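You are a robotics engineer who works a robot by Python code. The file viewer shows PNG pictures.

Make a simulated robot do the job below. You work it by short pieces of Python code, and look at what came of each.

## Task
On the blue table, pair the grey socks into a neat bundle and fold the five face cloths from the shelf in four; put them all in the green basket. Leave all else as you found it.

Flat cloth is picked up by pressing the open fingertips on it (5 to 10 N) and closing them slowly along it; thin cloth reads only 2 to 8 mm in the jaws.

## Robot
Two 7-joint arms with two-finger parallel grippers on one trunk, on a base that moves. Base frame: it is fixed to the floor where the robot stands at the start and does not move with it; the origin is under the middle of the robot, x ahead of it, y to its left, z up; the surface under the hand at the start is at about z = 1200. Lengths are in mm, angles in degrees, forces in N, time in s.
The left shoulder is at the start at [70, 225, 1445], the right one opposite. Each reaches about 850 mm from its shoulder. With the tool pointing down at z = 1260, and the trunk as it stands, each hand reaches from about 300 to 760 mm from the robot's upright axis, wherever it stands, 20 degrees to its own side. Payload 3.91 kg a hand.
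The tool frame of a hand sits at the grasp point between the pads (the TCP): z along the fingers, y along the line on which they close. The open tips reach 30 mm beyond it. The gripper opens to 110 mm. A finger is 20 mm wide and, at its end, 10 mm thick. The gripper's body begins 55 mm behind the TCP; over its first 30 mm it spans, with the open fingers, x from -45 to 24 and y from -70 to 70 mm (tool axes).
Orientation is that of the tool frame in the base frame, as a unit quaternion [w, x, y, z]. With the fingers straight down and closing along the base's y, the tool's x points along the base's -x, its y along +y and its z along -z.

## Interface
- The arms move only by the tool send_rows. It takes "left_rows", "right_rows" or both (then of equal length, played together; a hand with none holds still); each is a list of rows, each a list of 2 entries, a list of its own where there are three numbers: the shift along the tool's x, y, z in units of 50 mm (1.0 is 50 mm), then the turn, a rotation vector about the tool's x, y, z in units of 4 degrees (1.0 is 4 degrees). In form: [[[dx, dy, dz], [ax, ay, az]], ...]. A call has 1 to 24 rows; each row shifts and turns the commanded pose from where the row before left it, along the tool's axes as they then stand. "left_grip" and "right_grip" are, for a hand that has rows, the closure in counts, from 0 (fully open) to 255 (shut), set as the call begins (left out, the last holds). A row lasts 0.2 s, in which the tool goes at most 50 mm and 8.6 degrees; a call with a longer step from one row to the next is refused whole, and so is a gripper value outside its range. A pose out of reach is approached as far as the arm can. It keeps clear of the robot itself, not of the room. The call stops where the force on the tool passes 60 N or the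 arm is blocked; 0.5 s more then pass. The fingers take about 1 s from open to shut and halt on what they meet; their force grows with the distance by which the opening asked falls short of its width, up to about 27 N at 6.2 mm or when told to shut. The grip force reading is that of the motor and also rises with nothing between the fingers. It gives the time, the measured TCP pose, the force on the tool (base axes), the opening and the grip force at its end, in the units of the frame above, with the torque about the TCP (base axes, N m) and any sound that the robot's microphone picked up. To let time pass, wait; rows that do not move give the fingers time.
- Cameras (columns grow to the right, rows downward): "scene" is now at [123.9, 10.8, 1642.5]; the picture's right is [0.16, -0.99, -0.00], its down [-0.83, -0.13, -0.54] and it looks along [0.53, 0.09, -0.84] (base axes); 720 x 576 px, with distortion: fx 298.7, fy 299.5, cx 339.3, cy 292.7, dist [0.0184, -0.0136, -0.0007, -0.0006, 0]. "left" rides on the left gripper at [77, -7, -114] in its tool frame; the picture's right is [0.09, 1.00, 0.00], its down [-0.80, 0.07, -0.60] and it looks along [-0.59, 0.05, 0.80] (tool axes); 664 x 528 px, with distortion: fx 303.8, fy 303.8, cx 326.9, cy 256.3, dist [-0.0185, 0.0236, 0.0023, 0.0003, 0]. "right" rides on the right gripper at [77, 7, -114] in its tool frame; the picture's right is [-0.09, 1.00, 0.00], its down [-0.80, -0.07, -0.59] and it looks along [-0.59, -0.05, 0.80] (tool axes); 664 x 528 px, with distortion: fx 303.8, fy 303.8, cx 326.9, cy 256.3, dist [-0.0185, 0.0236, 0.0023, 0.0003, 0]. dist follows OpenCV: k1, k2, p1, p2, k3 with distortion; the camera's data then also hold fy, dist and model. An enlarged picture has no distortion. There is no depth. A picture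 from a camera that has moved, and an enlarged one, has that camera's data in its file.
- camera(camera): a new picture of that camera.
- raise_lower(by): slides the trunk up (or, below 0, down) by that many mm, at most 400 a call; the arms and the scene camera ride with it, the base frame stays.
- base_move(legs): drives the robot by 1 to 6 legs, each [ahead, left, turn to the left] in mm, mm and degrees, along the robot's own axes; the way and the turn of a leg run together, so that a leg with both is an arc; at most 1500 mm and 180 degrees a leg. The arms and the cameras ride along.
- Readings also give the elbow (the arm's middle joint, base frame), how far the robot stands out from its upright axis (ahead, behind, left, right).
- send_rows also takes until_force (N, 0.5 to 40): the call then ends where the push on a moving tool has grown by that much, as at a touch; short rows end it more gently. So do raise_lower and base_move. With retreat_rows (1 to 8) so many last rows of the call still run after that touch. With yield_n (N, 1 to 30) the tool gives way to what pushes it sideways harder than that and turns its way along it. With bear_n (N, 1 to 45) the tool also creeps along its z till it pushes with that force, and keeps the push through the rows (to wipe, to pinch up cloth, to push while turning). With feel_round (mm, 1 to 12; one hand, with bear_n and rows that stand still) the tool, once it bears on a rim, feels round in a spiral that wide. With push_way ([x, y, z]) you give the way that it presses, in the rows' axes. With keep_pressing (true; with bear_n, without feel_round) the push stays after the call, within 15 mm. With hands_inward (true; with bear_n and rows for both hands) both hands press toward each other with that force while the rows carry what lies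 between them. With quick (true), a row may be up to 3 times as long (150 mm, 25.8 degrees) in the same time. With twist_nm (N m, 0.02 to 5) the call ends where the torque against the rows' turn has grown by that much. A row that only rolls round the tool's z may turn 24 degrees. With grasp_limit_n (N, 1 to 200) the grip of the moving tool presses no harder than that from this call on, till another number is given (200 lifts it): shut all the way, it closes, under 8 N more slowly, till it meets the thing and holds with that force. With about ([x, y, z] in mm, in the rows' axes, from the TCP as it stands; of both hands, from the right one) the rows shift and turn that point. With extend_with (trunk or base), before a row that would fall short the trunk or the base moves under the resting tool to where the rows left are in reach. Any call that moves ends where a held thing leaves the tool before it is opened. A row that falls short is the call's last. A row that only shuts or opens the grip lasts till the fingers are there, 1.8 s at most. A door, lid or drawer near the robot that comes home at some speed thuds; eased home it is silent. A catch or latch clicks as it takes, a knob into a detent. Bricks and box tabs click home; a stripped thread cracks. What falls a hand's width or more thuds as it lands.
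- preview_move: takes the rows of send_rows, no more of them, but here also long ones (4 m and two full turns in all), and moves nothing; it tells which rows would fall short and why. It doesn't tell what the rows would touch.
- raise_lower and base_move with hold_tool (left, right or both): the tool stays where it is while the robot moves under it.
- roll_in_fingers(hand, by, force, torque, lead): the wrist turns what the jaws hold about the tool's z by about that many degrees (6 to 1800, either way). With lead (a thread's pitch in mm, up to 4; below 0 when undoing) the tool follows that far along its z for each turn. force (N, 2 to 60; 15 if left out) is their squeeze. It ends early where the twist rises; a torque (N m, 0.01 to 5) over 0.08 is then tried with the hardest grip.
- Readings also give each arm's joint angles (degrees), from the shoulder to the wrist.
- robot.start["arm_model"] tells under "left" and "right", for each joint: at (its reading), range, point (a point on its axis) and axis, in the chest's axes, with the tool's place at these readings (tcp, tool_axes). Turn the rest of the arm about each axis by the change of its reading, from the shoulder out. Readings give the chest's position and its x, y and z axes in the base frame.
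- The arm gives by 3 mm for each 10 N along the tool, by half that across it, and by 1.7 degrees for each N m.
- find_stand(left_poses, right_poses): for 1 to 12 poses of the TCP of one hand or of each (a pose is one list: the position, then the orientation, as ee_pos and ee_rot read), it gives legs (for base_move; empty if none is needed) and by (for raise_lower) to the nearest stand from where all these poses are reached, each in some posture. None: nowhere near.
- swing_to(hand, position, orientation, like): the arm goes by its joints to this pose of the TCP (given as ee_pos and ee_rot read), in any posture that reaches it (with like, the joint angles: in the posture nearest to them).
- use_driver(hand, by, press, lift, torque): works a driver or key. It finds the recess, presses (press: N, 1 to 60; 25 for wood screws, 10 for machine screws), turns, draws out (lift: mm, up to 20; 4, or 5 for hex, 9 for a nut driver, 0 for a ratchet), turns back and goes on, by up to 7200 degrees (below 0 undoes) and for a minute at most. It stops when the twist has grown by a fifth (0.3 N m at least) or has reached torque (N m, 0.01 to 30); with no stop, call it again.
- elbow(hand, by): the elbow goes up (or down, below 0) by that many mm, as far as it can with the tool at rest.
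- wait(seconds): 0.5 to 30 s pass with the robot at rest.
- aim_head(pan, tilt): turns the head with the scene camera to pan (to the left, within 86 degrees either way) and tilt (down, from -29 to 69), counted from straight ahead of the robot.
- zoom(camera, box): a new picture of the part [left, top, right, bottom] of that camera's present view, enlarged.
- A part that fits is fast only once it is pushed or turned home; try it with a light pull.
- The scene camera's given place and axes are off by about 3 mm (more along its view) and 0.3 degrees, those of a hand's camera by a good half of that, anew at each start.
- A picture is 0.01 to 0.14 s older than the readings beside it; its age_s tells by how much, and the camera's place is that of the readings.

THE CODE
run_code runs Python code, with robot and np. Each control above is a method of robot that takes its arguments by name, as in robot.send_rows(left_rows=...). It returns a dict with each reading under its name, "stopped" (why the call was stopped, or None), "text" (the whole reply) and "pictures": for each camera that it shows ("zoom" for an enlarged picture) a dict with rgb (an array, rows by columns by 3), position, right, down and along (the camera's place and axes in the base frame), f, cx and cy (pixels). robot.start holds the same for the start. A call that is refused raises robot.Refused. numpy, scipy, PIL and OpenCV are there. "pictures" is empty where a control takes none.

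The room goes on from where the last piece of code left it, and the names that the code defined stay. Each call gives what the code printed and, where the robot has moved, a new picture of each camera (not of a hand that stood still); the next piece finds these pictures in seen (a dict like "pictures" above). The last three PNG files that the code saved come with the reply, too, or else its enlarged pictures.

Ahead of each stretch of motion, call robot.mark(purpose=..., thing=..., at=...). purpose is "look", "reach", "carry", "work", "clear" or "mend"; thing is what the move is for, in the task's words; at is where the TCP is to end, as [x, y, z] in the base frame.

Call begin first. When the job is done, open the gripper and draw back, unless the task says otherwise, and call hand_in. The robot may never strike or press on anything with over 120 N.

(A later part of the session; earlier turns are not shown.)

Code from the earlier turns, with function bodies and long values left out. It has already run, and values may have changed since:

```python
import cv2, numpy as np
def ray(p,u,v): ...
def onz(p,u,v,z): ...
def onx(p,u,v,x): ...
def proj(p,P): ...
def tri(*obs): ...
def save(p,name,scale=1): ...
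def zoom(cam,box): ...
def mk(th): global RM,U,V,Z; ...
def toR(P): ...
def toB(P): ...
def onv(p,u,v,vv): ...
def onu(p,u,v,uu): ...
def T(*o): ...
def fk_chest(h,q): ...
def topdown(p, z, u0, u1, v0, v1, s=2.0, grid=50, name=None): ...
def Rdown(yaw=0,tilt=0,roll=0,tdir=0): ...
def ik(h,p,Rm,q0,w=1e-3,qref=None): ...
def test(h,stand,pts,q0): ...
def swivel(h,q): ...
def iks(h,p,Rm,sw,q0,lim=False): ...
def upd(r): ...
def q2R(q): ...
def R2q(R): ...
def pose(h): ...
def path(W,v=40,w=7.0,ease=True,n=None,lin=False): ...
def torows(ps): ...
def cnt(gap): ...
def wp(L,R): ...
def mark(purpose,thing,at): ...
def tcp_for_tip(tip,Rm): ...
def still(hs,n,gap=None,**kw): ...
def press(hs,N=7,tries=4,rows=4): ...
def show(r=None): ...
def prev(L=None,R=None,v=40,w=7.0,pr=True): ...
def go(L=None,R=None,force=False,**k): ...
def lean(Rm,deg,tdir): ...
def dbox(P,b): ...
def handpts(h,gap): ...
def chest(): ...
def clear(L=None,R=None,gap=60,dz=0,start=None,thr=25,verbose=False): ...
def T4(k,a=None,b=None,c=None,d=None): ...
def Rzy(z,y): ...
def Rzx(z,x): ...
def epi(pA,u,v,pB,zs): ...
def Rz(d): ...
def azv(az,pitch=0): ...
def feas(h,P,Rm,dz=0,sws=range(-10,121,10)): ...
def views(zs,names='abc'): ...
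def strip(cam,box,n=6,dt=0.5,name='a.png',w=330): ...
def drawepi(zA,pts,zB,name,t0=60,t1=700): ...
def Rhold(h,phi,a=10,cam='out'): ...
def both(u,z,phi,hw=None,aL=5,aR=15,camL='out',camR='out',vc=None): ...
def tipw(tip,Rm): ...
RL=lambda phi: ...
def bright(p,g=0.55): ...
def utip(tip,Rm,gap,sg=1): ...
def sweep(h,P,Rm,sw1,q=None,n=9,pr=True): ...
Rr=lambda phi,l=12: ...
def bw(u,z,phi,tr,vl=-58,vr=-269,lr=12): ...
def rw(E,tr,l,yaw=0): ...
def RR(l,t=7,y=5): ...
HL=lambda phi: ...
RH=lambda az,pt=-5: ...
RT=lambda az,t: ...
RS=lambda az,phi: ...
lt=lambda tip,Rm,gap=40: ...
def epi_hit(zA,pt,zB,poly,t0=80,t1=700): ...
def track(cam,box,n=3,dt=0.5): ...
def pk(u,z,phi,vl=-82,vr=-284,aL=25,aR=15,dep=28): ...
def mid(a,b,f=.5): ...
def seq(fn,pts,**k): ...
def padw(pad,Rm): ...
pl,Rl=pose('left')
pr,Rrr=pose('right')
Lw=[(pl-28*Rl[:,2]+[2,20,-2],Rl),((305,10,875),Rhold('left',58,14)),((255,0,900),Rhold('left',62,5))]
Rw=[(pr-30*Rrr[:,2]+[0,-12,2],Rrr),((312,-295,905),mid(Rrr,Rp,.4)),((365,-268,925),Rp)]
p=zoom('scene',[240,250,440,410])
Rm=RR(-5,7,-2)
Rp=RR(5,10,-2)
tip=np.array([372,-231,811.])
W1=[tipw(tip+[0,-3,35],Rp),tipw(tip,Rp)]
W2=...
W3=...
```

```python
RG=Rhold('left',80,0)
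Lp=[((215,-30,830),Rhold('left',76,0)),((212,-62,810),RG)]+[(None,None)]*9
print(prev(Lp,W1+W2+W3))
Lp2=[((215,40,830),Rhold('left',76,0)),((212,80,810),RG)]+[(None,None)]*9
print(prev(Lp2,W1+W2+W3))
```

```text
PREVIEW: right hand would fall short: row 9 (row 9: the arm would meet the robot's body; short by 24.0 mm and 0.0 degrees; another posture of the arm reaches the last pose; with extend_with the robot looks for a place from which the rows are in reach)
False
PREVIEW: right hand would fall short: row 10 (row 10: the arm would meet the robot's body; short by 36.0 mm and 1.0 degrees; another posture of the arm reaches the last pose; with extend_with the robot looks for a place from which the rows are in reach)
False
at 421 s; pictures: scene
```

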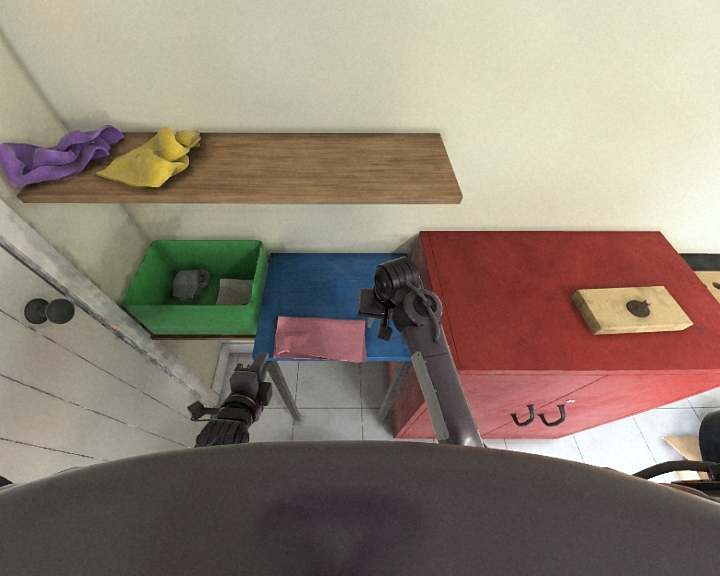

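```python
Rp=RR(-5,10,-2)
tip=np.array([383,-18,811.])
R0=pose('left')[1]
W0=[((318,-3,915),mid(R0,Rp,.5)),tipw(tip+[-3,3,45],Rp),tipw(tip,Rp)]
W2=[tipw((382,-36,848),RR(-5,10,-2)),tipw((379,-101,893),RR(-4,10,-2)),tipw((375,-168,873),RR(-2,10,-2)),tipw((373,-198,846),RR(0,10,-2)),tipw((372,-208,828),RR(2,10,-2))]
V0=[((400,-300,925),RR(8,10,-3)),((430,-335,920),RR(10,16,0)),((440,-345,915),RR(12,18,0))]
print(prev(W0+W2,V0+[(None,None)]*5)); clear(W0+W2,V0+[(None,None)]*5,gap=40)
```

```text
True
left ikerr 0.0 N 26 j4min 69 j4max 119 j6min -91 end [ 15. -12. -40.  69.  41. -80.  -2.] {('fing', 'table'): (16, 17)}
right ikerr 0.0 N 26 j4min 89 j4max 95 j6min -96 end [ 10. -12.   8.  89.  -3. -81.  -3.] {}
at 421 s; pictures: scene
```

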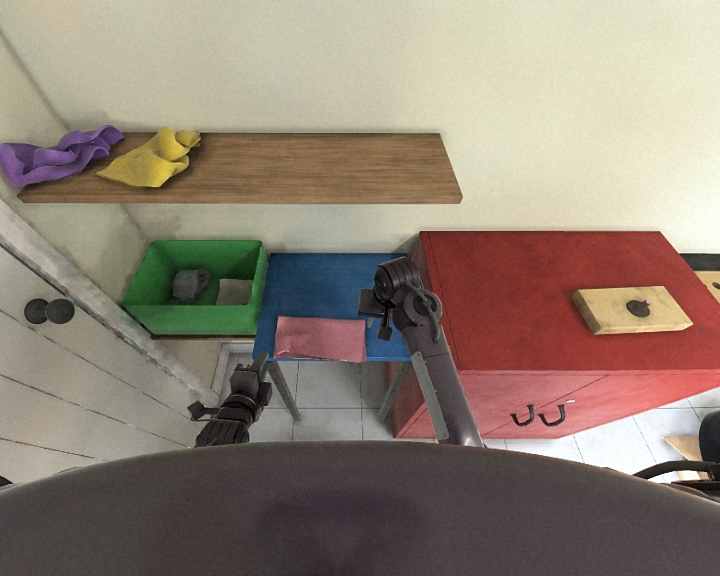

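```python
V0=[((410,-305,922),RR(8,12,-3)),((452,-342,915),RR(10,18,0)),((465,-352,912),RR(12,20,0))]
clear(W0,V0,gap=40)
mark('reach','pink face cloth',W0[-1][0])
go(W0,V0,gl=38,v=32)
r=press(['left'],8); show(r)
r=still(['left'],6,gap=0,bear_n=8); show(r)
p=zoom('scene',[240,250,440,410]); save(p,'a.png')
topdown(p,810,250,600,-400,50,s=2,name='b.png')
```

```text
left ikerr 0.0 N 18 j4min 80 j4max 119 j6min -74 end [ 11. -23.   9.  80.  57. -68. -65.] {('fing', 'table'): (7, 17)}
right ikerr 0.0 N 18 j4min 84 j4max 95 j6min -96 end [ 14. -11.   9.  84.  -7. -77.   1.] {}
t 426.6 stopped: None | sound: []
  left [377.9 -15.5 839.9] z [0.17, -0.08, -0.98] y [0.03, 1.0, -0.08] F [-0.2 -0.4 -0.7] gap 37.7 gf 0.1 q [2, -8, -3, 87, 17, -79, -16] elb [ -15.    3. 1054.]
  right [ 464.8 -352.1  911.3] z [0.34, 0.2, -0.92] y [-0.0, 0.98, 0.21] F [-0.7 -0.7 -1.5] gap 22.1 gf 0.1 q [13, -8, 9, 85, -21, -77, 14] elb [  41. -367. 1065.]
t 427.6 stopped: None | sound: []
  left [379.2 -15.8 834.6] z [0.17, -0.08, -0.98] y [0.03, 1.0, -0.08] F [-3.6  0.7  6.8] gap 37.7 gf 0.3 q [3, -8, -3, 85, 17, -78, -16] elb [ -12.    1. 1055.]
  right [ 464.3 -352.3  911.3] z [0.34, 0.2, -0.92] y [-0.0, 0.98, 0.21] F [-0.6 -0.8 -1.5] gap 22.1 gf 0.0 q [13, -8, 9, 84, -21, -77, 14] elb [  41. -368. 1065.]
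t 430.1 stopped: None | sound: []
  left [380.4 -17.5 835.5] z [0.17, -0.09, -0.98] y [0.03, 1.0, -0.08] F [-0.4 -0.2  8.4] gap 7.5 gf 19.7 q [3, -8, -2, 85, 17, -78, -16] elb [ -11.    1. 1055.]
  right [ 464.3 -352.5  911.5] z [0.34, 0.2, -0.92] y [-0.0, 0.98, 0.21] F [-0.1 -0.1 -0.2] gap 22.1 gf 0.0 q [13, -8, 9, 84, -21, -77, 14] elb [  41. -367. 1065.]
at 430 s; pictures: scene, right, left, a.png, b.png
```

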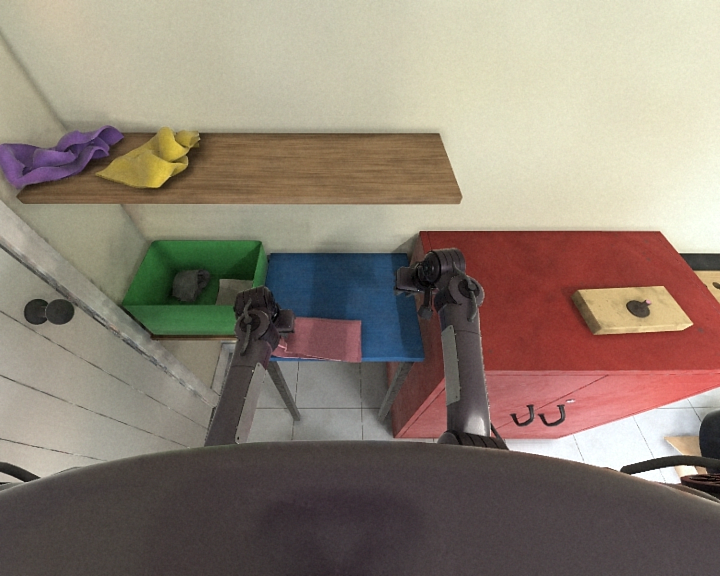

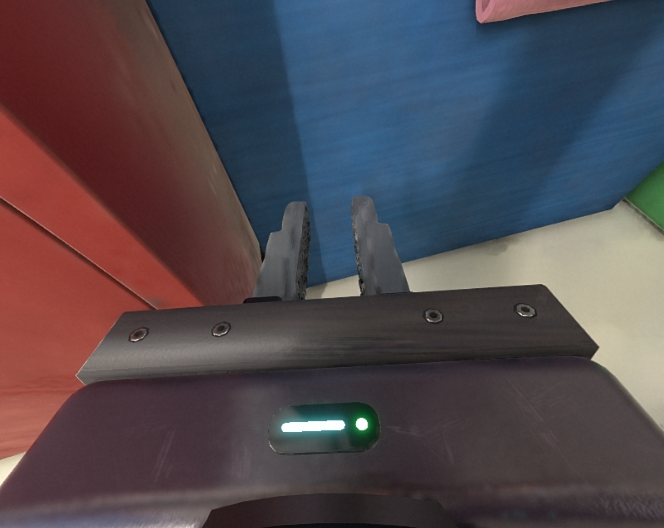

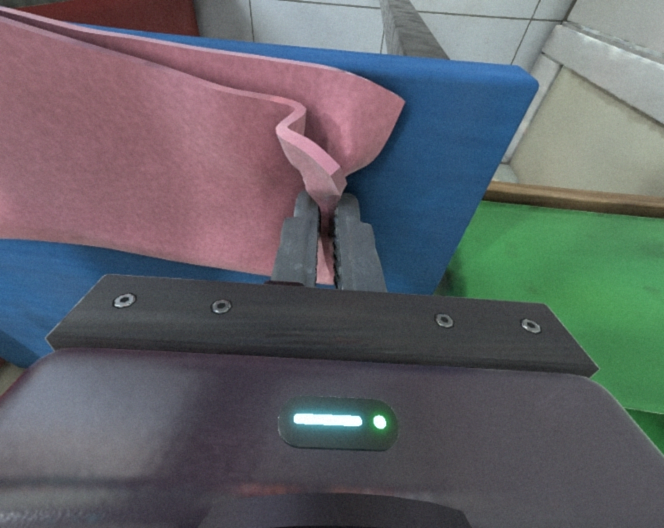

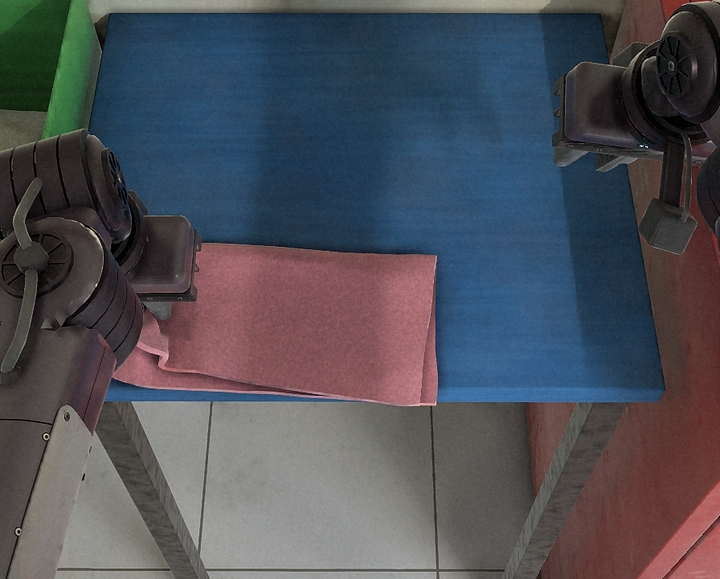

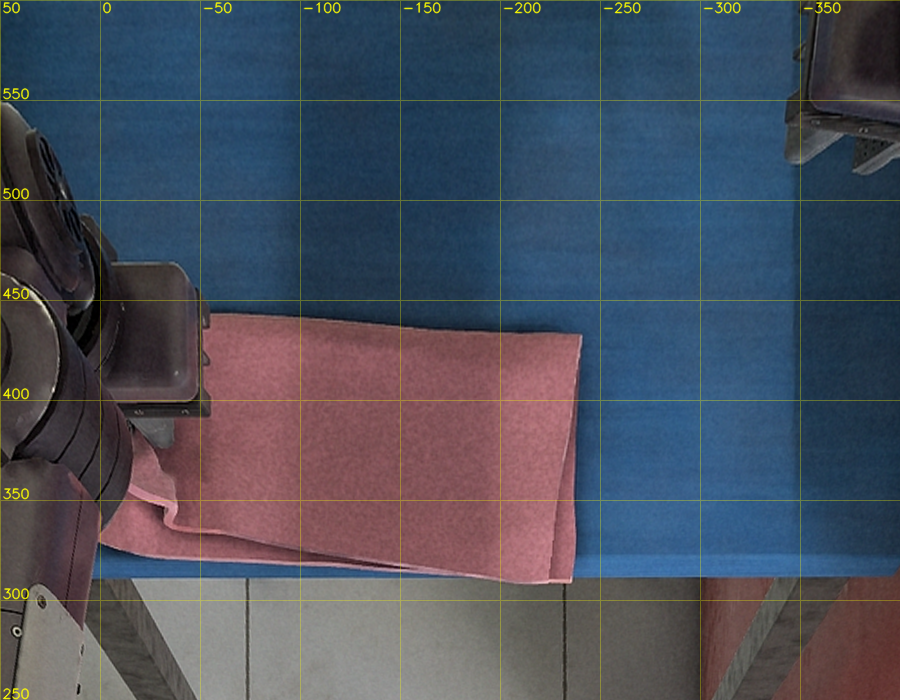

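```python
W2=[tipw((384,-38,848),RR(-5,10,-2)),tipw((380,-101,891),RR(-4,10,-2)),tipw((375,-167,872),RR(-2,10,-2)),tipw((373,-197,847),RR(0,10,-2)),tipw((372,-207,830),RR(2,10,-2))]
mark('work','pink face cloth',W2[-1][0])
go(W2,None,v=28)
p=zoom('scene',[240,250,440,410]); save(p,'a.png')
topdown(p,815,250,600,-400,50,s=2,name='b.png')
```

```text
t 433.1 stopped: None | sound: []
  left [ 365.9 -206.9  855.2] z [0.17, 0.04, -0.98] y [0.03, 1.0, 0.04] F [-1.5  0.4  0.3] gap 6.1 gf 16.1 q [15, -8, -42, 73, 30, -82, 10] elb [  43.   -9. 1068.]
  right [ 464.6 -352.5  911.3] z [0.34, 0.2, -0.92] y [-0.0, 0.98, 0.21] F [-1.6  0.4  0.8] gap 22.1 gf 0.0 q [13, -8, 9, 85, -21, -77, 14] elb [  41. -367. 1065.]
  !! left off by 4.6
at 433 s; pictures: scene, left, a.png, b.png
```

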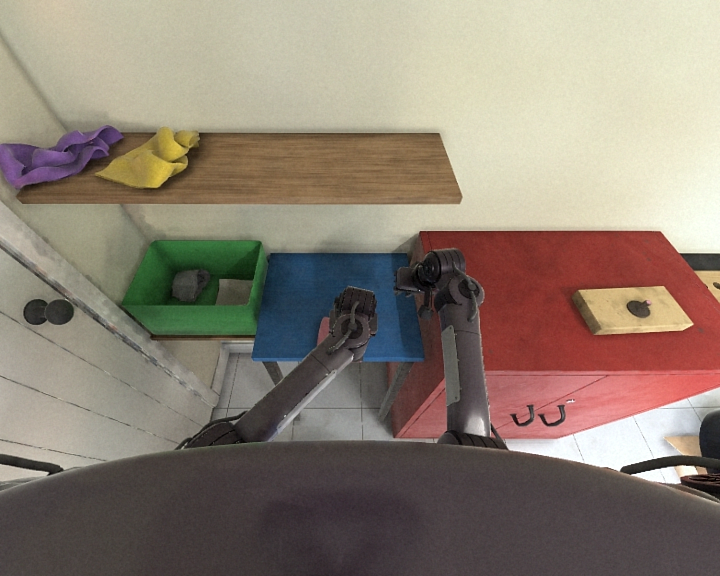

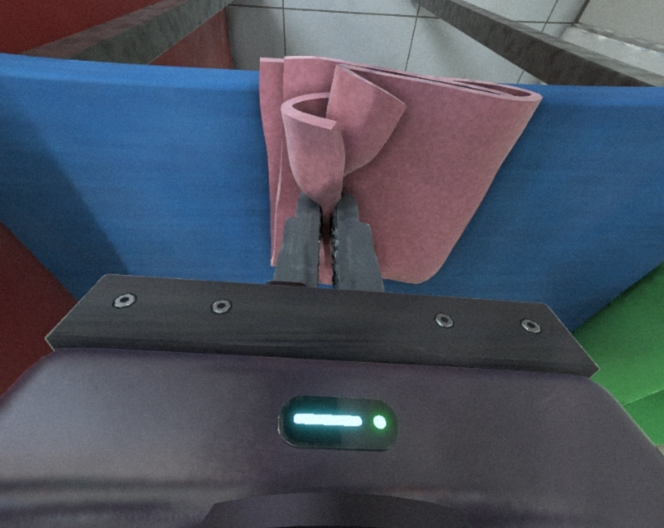

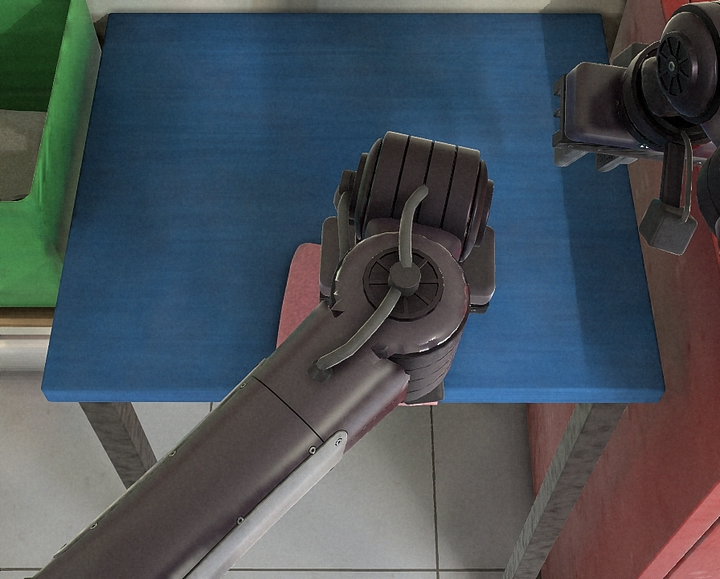

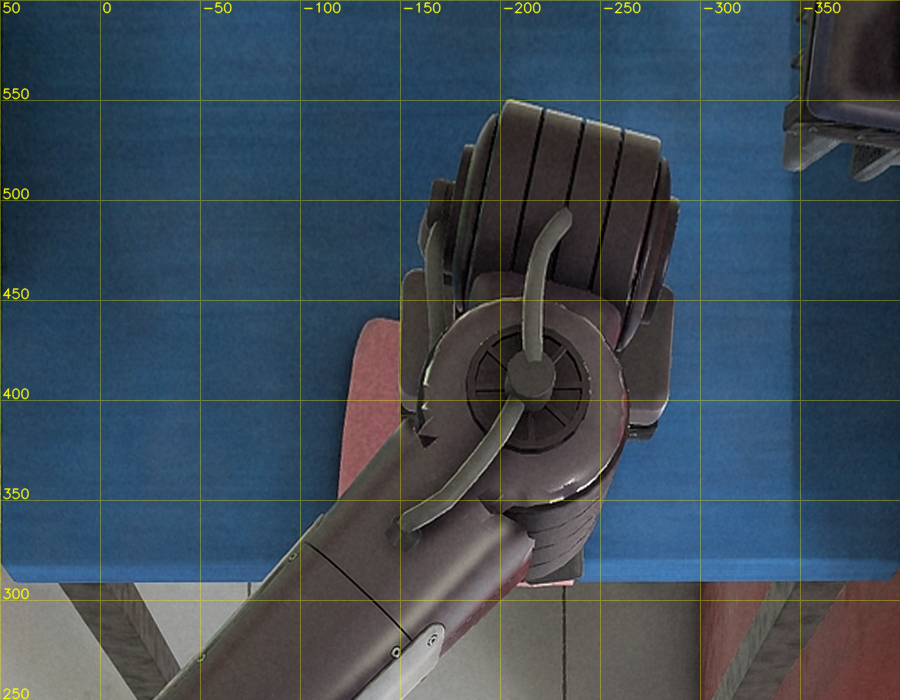

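```python
p0,R0=pose('left')
mark('clear','pink face cloth',(330,-215,915))
go([(p0+[0,-13,7],R0)],None,gl=44,n=4,ease=False,quiet=True)
go([(p0+[0,-30,16],R0),(p0+[-4,-36,42],R0),(p0+[-25,-15,68],RR(0,16,-8))],None,v=22)
p=zoom('left',[170,0,600,340]); save(bright(p,.8),'a.png')
```

```text
t 436.3 stopped: None | sound: []
  left [ 339.9 -221.9  922.9] z [0.28, 0.0, -0.96] y [0.14, 0.99, 0.04] F [-0.6  0.  -1.7] gap 43.9 gf 0.1 q [14, 2, -49, 92, 8, -89, 32] elb [  41.   40. 1062.]
  right [ 464.6 -352.2  911.3] z [0.34, 0.2, -0.92] y [-0.0, 0.98, 0.21] F [-1.5 -1.4 -0.4] gap 22.1 gf 0.0 q [13, -8, 9, 85, -21, -77, 14] elb [  41. -367. 1065.]
at 436 s; pictures: scene, left, a.png
```

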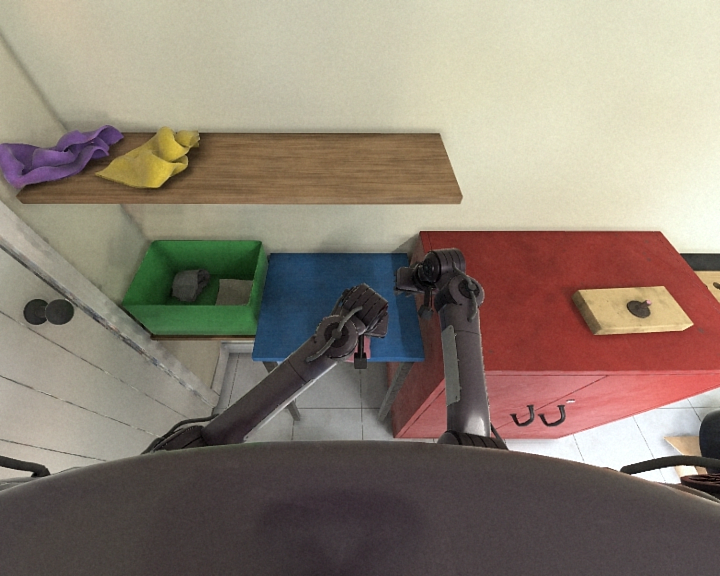

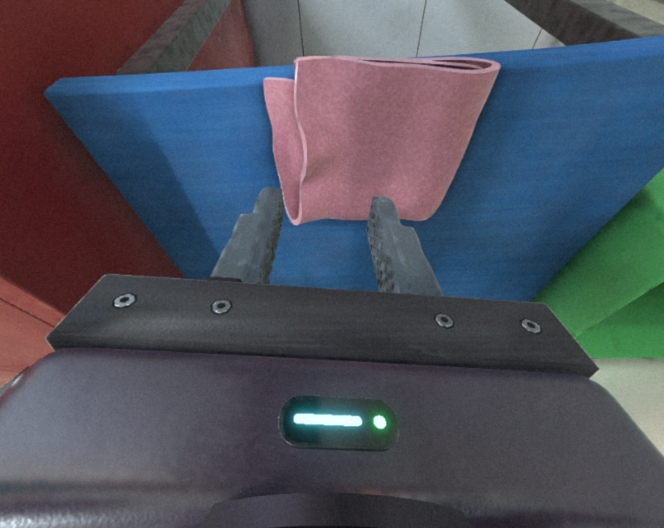

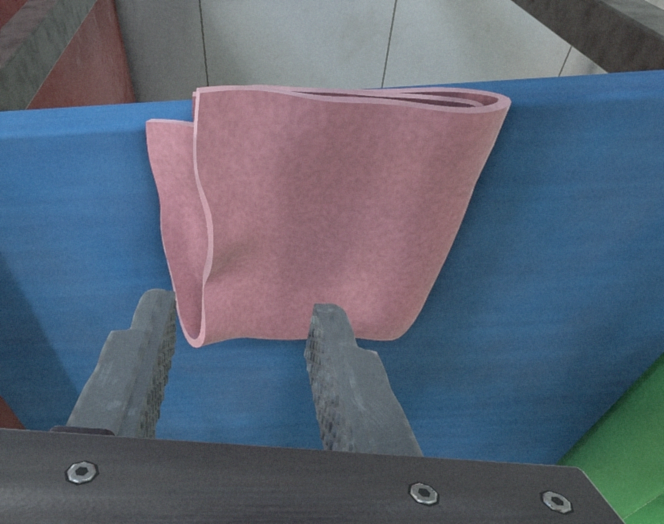

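```python
for px,z in [((197,90),822),((510,100),812),((400,340),812),((198,346),820),((147,121),814),((300,338),812)]: print(px,toR(onz(p,*px,z)).round(0))
```

```text
(197, 90) [ 301. -236.  822.]
(510, 100) [ 315. -116.  812.]
(400, 340) [ 448. -130.  812.]
(198, 346) [ 436. -253.  820.]
(147, 121) [ 314. -258.  814.]
(300, 338) [ 442. -192.  812.]
at 436 s; pictures: none, as the robot has not moved
```

```python
Rq=Rdown(0,16)
for yw in (0,-10,-18):
    RG=Rz(yw)@Rhold('left',78,0); G=np.array([285,-183,813.]); R0=pose('left')[1]
    Lw=[((285,-190,915),mid(R0,RG,.3)),((235,-165,865),mid(R0,RG,.7)),(G-62*RG[:,2]-[0,0,12],RG),(G-58*RG[:,2]-[0,0,12],RG),(G-56*RG[:,2]-[0,0,12],RG)]
    Rw=[((470,-325,905),RR(9,20,0)),tipw((478,-240,862),RR(4,18,0)),tipw((470,-188,825),Rq),tipw((460,-188,805),Rq),tipw((428,-188,804.5),Rq)]
    print(yw,prev(Lw+[(G,RG)],Rw+[(None,None)])); clear(Lw+[(G,RG)],Rw+[(None,None)],gap=64)
```

```text
0 True
left ikerr 1.5 N 19 j4min 61 j4max 103 j6min -104 end [  49.  -15. -147.   61.  -55.  -95.  109.] {('fing', 'table'): (12, 18)}
right ikerr 0.0 N 19 j4min 58 j4max 84 j6min -77 end [ 18.  -4. -34.  67.   7. -71.  27.] {('fing', 'table'): (2, 18)}
PREVIEW: left hand would fall short: row 17, 18 (row 17: joint 3, 5 at its end (1 is at the shoulder); short by 9.0 mm and 0.0 degrees; another posture of the arm reaches the last pose; with extend_with the robot looks for a place from which the rows are in reach)
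-10 False
left ikerr 26.5 N 20 j4min 60 j4max 105 j6min -108 end [  49.  -15. -147.   64.  -72.  -98.  124.] {('fing', 'table'): (11, 19)}
right ikerr 0.0 N 20 j4min 58 j4max 84 j6min -77 end [ 18.  -4. -34.  67.   7. -71.  27.] {('fing', 'table'): (2, 19)}
PREVIEW: left hand would fall short: row 15, 16, 17, 18, 19 (row 15: joint 3, 5 at its end (1 is at the shoulder); short by 5.0 mm and 3.0 degrees; another posture of the arm reaches the last pose; with extend_with the robot looks for a place from which the rows are in reach)
-18 False
left ikerr 42.7 N 21 j4min 64 j4max 106 j6min -113 end [  48.  -13. -147.   64.  -84. -105.  135.] {('fing', 'table'): (10, 20)}
right ikerr 0.0 N 21 j4min 58 j4max 84 j6min -77 end [ 18.  -4. -34.  67.   7. -71.  28.] {('fing', 'table'): (2, 20)}
at 436 s; pictures: scene
```

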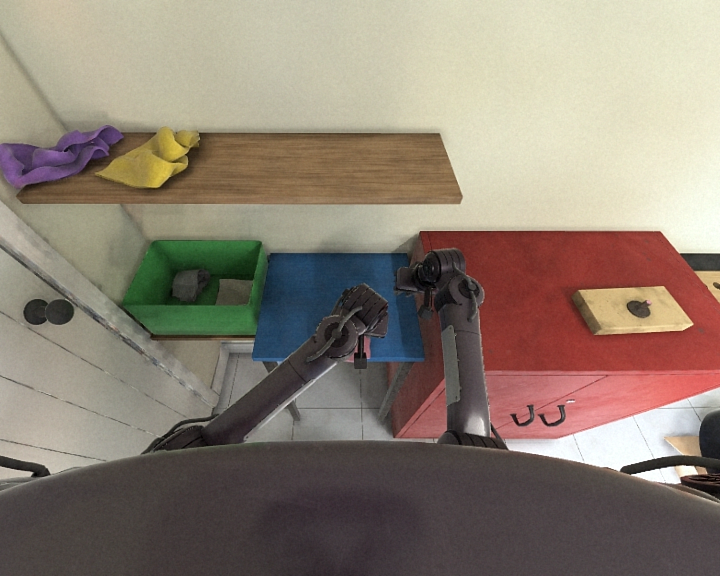

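```python
for yw in (0,-10):
    RG=Rz(yw)@Rhold('left',78,0); G=np.array([285,-183,813.]); R0=pose('left')[1]
    Lw=[((320,-185,922),Rdown(-12,36)),((275,-165,895),Rz(yw/2)@Rdown(-45,56)),((232,-170,850),Rz(yw)@Rdown(-80,72)),(G-62*RG[:,2]-[0,0,12],RG),(G-58*RG[:,2]-[0,0,12],RG)]
    Rw=[((470,-325,905),RR(9,20,0)),tipw((478,-240,862),RR(4,18,0)),tipw((470,-188,825),Rq),tipw((460,-188,805),Rq),tipw((428,-188,804.5),Rq)]
    print(yw,prev(Lw+[(G,RG)],Rw+[(None,None)])); clear(Lw+[(G,RG)],Rw+[(None,None)],gap=64)
```

```text
0 True
left ikerr 1.5 N 20 j4min 61 j4max 106 j6min -105 end [  49.  -15. -147.   61.  -55.  -95.  109.] {('fing', 'table'): (12, 19)}
right ikerr 0.0 N 20 j4min 58 j4max 84 j6min -77 end [ 18.  -4. -34.  67.   6. -71.  29.] {('fing', 'table'): (2, 19)}
-10 True
left ikerr 26.5 N 21 j4min 60 j4max 107 j6min -108 end [  49.  -15. -147.   64.  -72.  -98.  124.] {('fing', 'table'): (11, 20)}
right ikerr 0.0 N 21 j4min 58 j4max 84 j6min -77 end [ 18.  -4. -34.  67.   6. -71.  29.] {('fing', 'table'): (2, 20)}
at 436 s; pictures: scene
```

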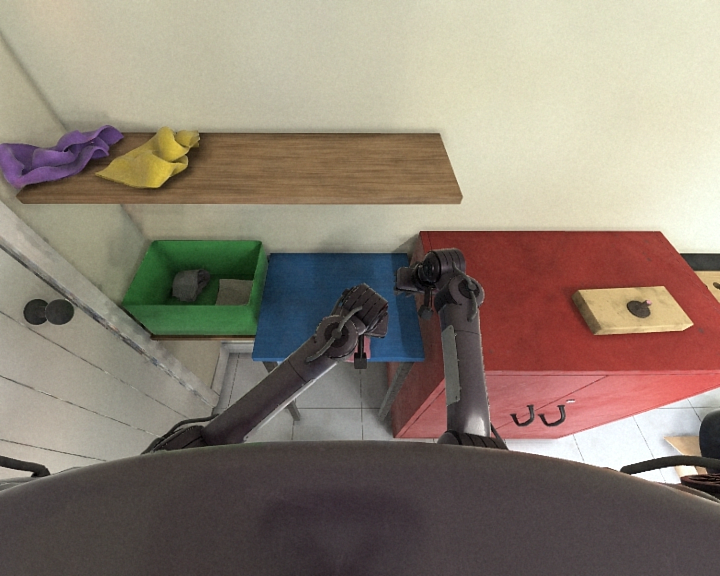

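```python
for yw in (0,-10):
    RG=Rz(yw)@Rhold('left',78,0); G=np.array([285,-183,813.])
    Lw=[((325,-205,925),Rz(-35)@Rdown(20,38)),((275,-195,895),Rz(-30)@Rdown(-22,58)),((232,-182,848),Rz(yw-8)@Rdown(-70,73)),(G-62*RG[:,2]-[0,0,12],RG),(G-58*RG[:,2]-[0,0,12],RG)]
    print(yw,prev(Lw+[(G,RG)],Rw+[(None,None)])); clear(Lw+[(G,RG)],Rw+[(None,None)],gap=64)
    print(feas('left',G,RG,sws=range(0,91,30)))
```

```text
0 True
left ikerr 0.0 N 24 j4min 64 j4max 109 j6min -89 end [-16.  -8. -40.  64.  44.  24. -80.] {('fing', 'table'): (12, 23)}
right ikerr 0.0 N 24 j4min 57 j4max 84 j6min -77 end [ 18.  -4. -34.  67.   6. -71.  29.] {('fing', 'table'): (2, 23)}
[(0, [-11, -4, -52, 61, 55, 16, -70]), (30, [5, 1, -83, 52, 74, -9, -51]), (60, [18, 1, -113, 47, 83, -37, -38])]
-10 True
left ikerr 0.0 N 24 j4min 70 j4max 109 j6min -89 end [-15.   2. -45.  70.  38.  19. -79.] {('fing', 'table'): (11, 23)}
right ikerr 0.0 N 24 j4min 57 j4max 84 j6min -77 end [ 18.  -4. -34.  67.   6. -71.  29.] {('fing', 'table'): (2, 23)}
[(0, [-16, 0, -42, 70, 35, 20, -81]), (30, [0, 9, -74, 63, 61, 2, -58]), (60, [17, 9, -106, 57, 75, -22, -41]), (90, [30, 3, -136, 53, 82, -48, -28])]
at 436 s; pictures: scene
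```

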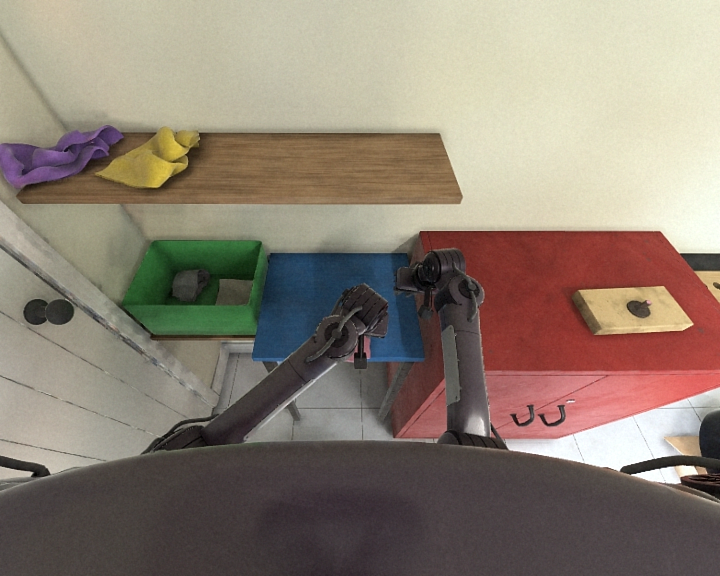

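```python
yw=-4
RG=Rz(yw)@Rhold('left',78,0); G=np.array([285,-183,813.])
Lw=[((325,-205,925),Rz(-35)@Rdown(20,38)),((275,-195,895),Rz(-30)@Rdown(-22,58)),((232,-182,848),Rz(yw-8)@Rdown(-70,73)),(G-66*RG[:,2]-[0,0,13],RG),(G-63*RG[:,2]-[0,0,14],RG)]
mark('work','pink face cloth',Rw[-1][0])
go(Lw,Rw,gl=64,gr=64,v=25,w=7.5)
p=zoom('scene',[240,250,440,410]); save(p,'a.png')
topdown(p,815,200,550,-400,50,s=2,name='b.png')
```

```text
t 441.0 stopped: None | sound: []
  left [ 223.8 -178.1  811.5] z [0.98, -0.07, -0.21] y [0.21, -0.01, 0.98] F [ 0.5  1.9 -1.2] gap 63.9 gf 0.0 q [-9, 5, -72, 63, 69, 7, -60] elb [ -85.   54. 1053.]
  right [ 420.4 -187.7  833.4] z [0.28, 0.0, -0.96] y [0.01, 1.0, 0.0] F [ 0.7  1.  -0.7] gap 63.9 gf 0.0 q [18, -3, -35, 68, 5, -71, 30] elb [  64. -376. 1072.]
at 441 s; pictures: scene, right, left, a.png, b.png
```

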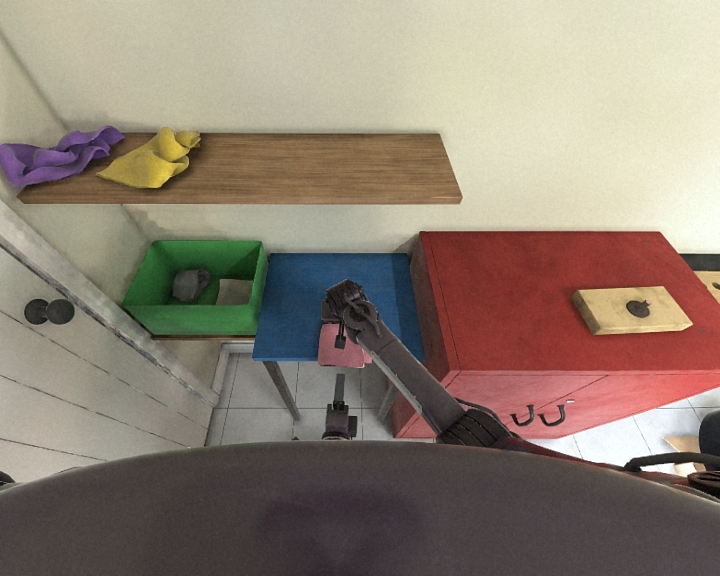

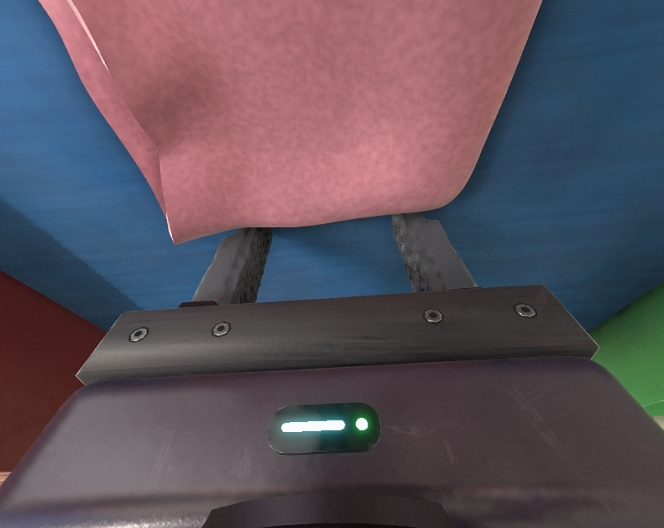

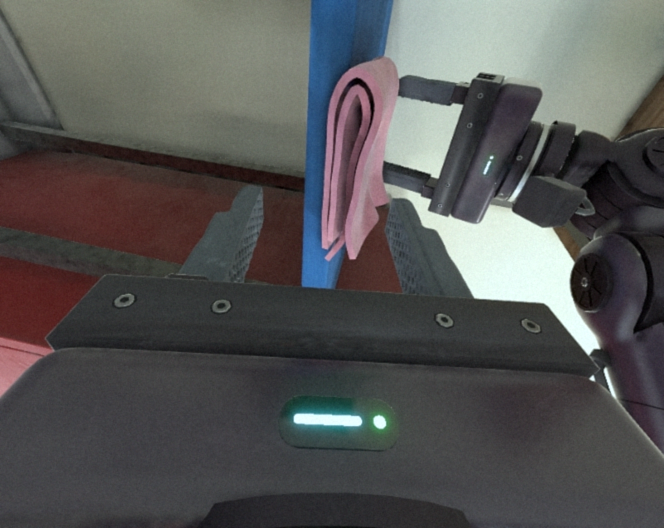

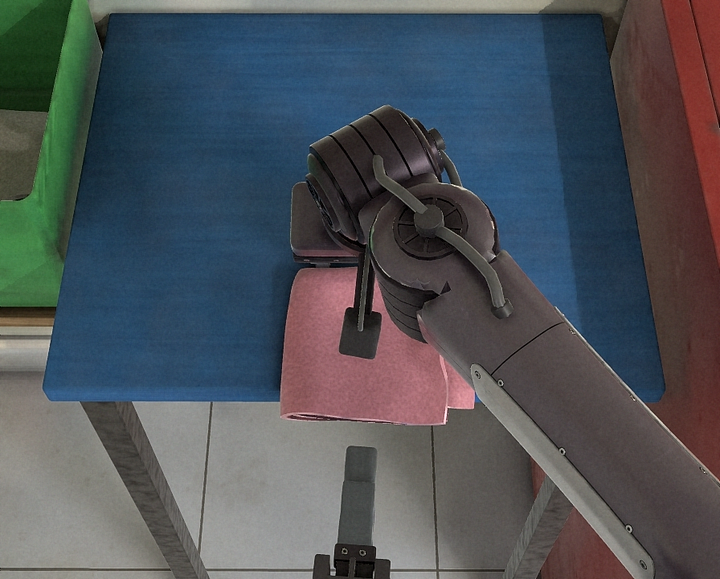

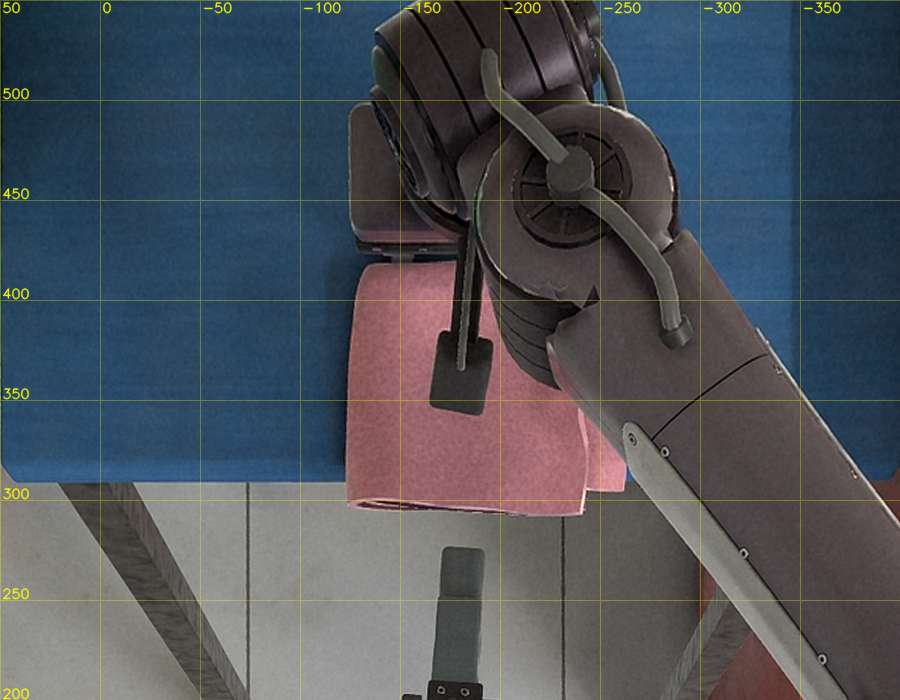

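```python
pr,Rrr=pose('right')
G=np.array([285,-185,812.])
Rw=[(pr+[-8,0,0],Rrr),(pr+[2,-2,14],Rrr),(pr+[0,-30,60],Rdown(0,22)),((390,-270,935),RT(10,36))]
Lw=[((240,-181,812),RG),((262,-183,812),RG),((280,-185,812),RG),(G,RG)]
clear(Lw,Rw,gap=64)
mark('reach','pink face cloth',G)
go(Lw,Rw,v=30)
r=still(['left'],1,gap=0); show(r)
p=zoom('scene',[240,250,440,410]); save(p,'a.png')
zY1=zoom('scene',[85,110,215,205]); save(zY1,'b.png')
zU1=zoom('scene',[0,110,130,205]); save(zU1,'c.png')
```

```text
left ikerr 0.0 N 7 j4min 62 j4max 64 j6min 10 end [-13.  -3. -47.  64.  47.  19. -75.] {('fing', 'table'): (12, 6)}
right ikerr 0.0 N 7 j4min 66 j4max 105 j6min -75 end [  1.  17. -31. 105.  -1. -65.  28.] {('fing', 'table'): (2, 0)}
t 443.6 stopped: None | sound: []
  left [ 284.8 -185.8  812.8] z [0.98, -0.07, -0.2] y [0.2, -0.01, 0.98] F [-0.5  1.8 -1.1] gap 63.9 gf 0.1 q [-3, 2, -69, 59, 63, 5, -60] elb [ -52.   40. 1050.]
  right [ 389.8 -268.8  935.8] z [0.58, 0.1, -0.81] y [-0.18, 0.98, -0.0] F [ 0.1 -1.   0.3] gap 63.9 gf 0.0 q [0, 16, -30, 106, 1, -65, 24] elb [ -26. -481. 1060.]
t 445.2 stopped: None | sound: []
  left [ 284.6 -185.6  812.7] z [0.98, -0.07, -0.21] y [0.21, -0.01, 0.98] F [-0.1  1.8 -0.4] gap 14.6 gf 27.3 q [-3, 3, -69, 59, 63, 5, -60] elb [ -52.   40. 1050.]
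  right [ 389.8 -268.8  935.7] z [0.58, 0.1, -0.81] y [-0.18, 0.98, -0.0] F [ 0.1 -0.9  0.2] gap 63.9 gf 0.0 q [0, 16, -30, 106, 1, -65, 24] elb [ -26. -481. 1060.]
at 445 s; pictures: scene, right, left, a.png, b.png, c.png
```

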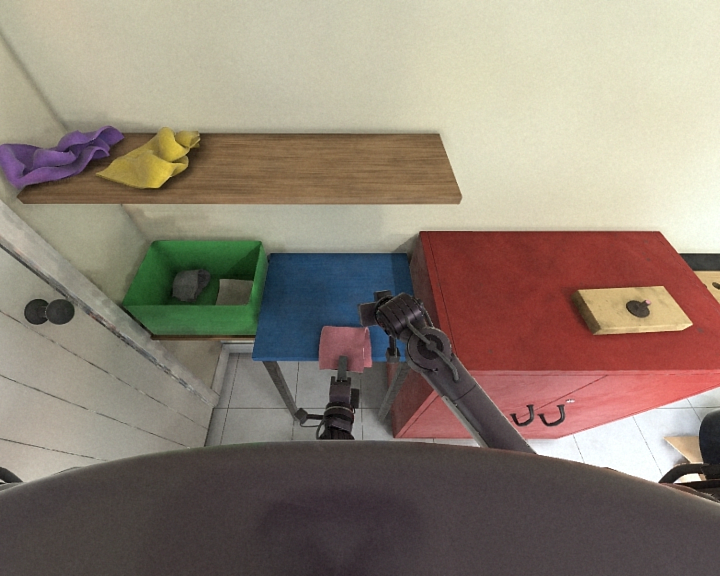

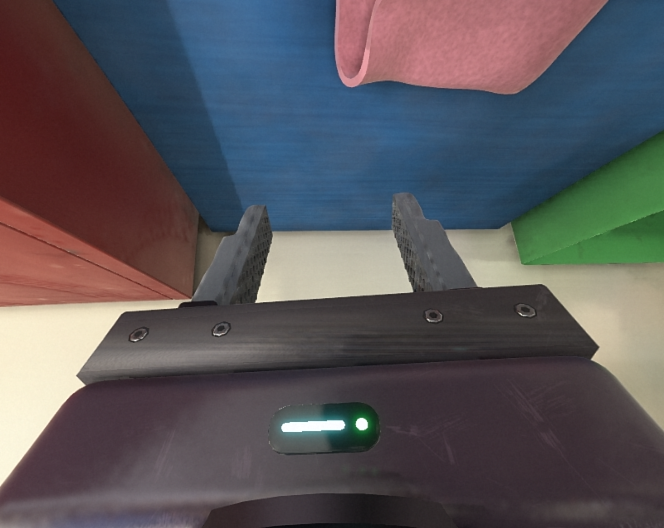

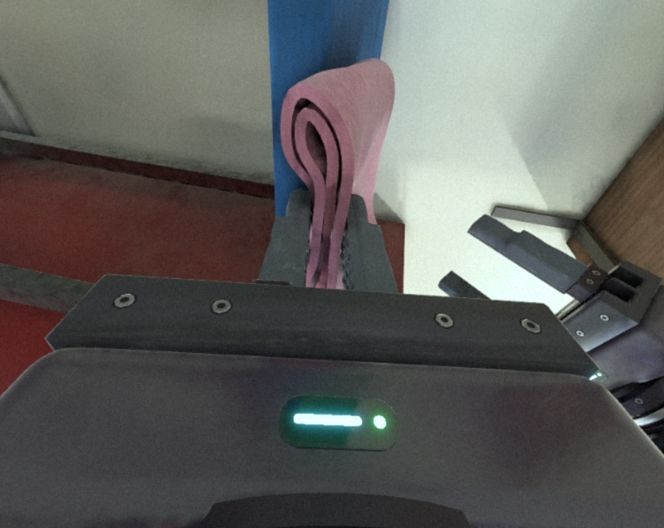

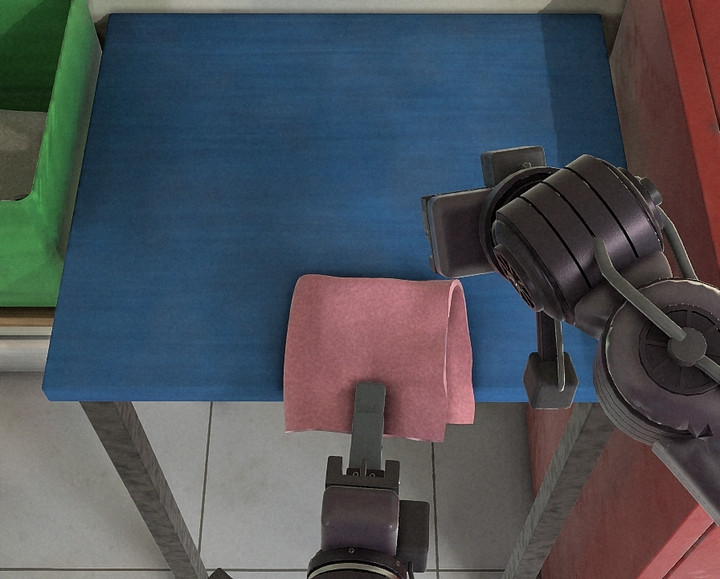

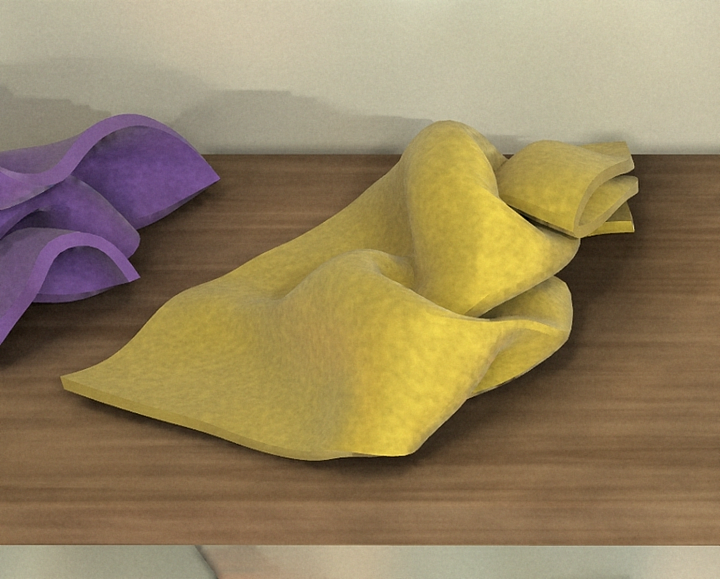

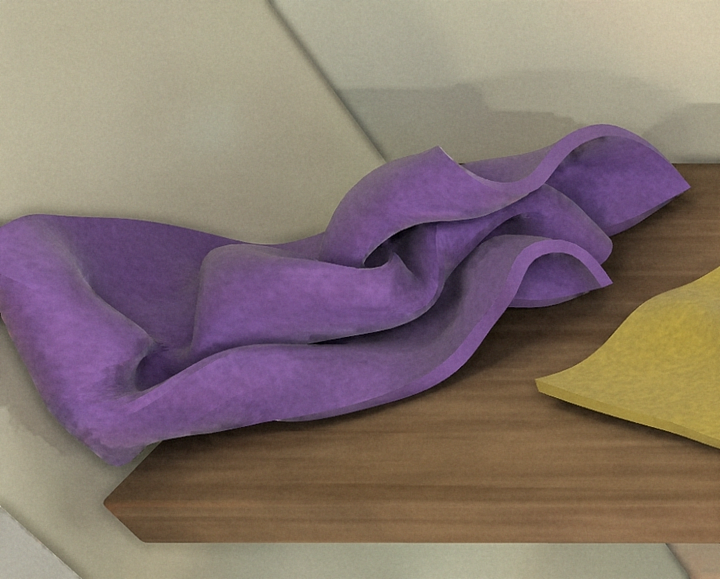

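```python
HLy=lambda phi,y=-3: Rz(y)@Rhold('left',phi,0)
Lw=[((288,-178,880),HLy(79)),((350,0,985),HLy(68)),((490,130,988),HLy(52)),((545,158,970),HLy(44)),((602,163,950),HLy(36))]
Rw=[((375,-290,960),RT(14,45)),((340,-290,990),RT(22,58)),((300,-275,1015),RT(28,72)),((278,-260,1032),RT(32,81)),((268,-250,1040),RT(33,85))]
print(prev(Lw,Rw)); clear(Lw,Rw,gap=30)
mark('carry','pink face cloth',(548,163,792))
go(Lw,Rw,gr=30,v=38)
zB=zoom('left',[0,0,440,350]); save(bright(zB),'a.png')
zBs=zoom('scene',[150,205,330,349]); save(zBs,'b.png')
```

```text
True
left ikerr 0.0 N 21 j4min 51 j4max 119 j6min -45 end [ 38.  21.  -6.  51. -33. -45. -62.] {('fing', 'table'): (8, 0), ('wrist', 'shelf'): (20, 19), ('fore', 'shelf'): (20, 20)}
right ikerr 0.0 N 21 j4min 105 j4max 127 j6min -64 end [-34.  33. -25. 126.   6.   3.  11.] {}
t 449.5 stopped: stopped in row 18 (left hand): the arm was blocked (forearm on something outside); the commanded pose is now the measured one | sound: []
  left [600.6 163.6 949.7] z [0.6, -0.04, -0.8] y [0.8, -0.04, 0.6] F [-0.4  1.3 -2.1] gap 9.5 gf 27.1 q [46, 35, -40, 53, -40, -28, -29] elb [ 148.  206. 1187.]
  right [ 269.5 -249.  1040.8] z [0.83, 0.54, -0.09] y [-0.55, 0.84, 0.0] F [-2.   3.6  0.1] gap 29.9 gf 0.0 q [-33, 37, -28, 127, 10, 2, 12] elb [-164. -578. 1135.]
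  >> stopped in row 18 (left hand): the arm was blocked (forearm on something outside); the commanded pose is now the measured one
at 450 s; pictures: scene, right, left, a.png, b.png
```

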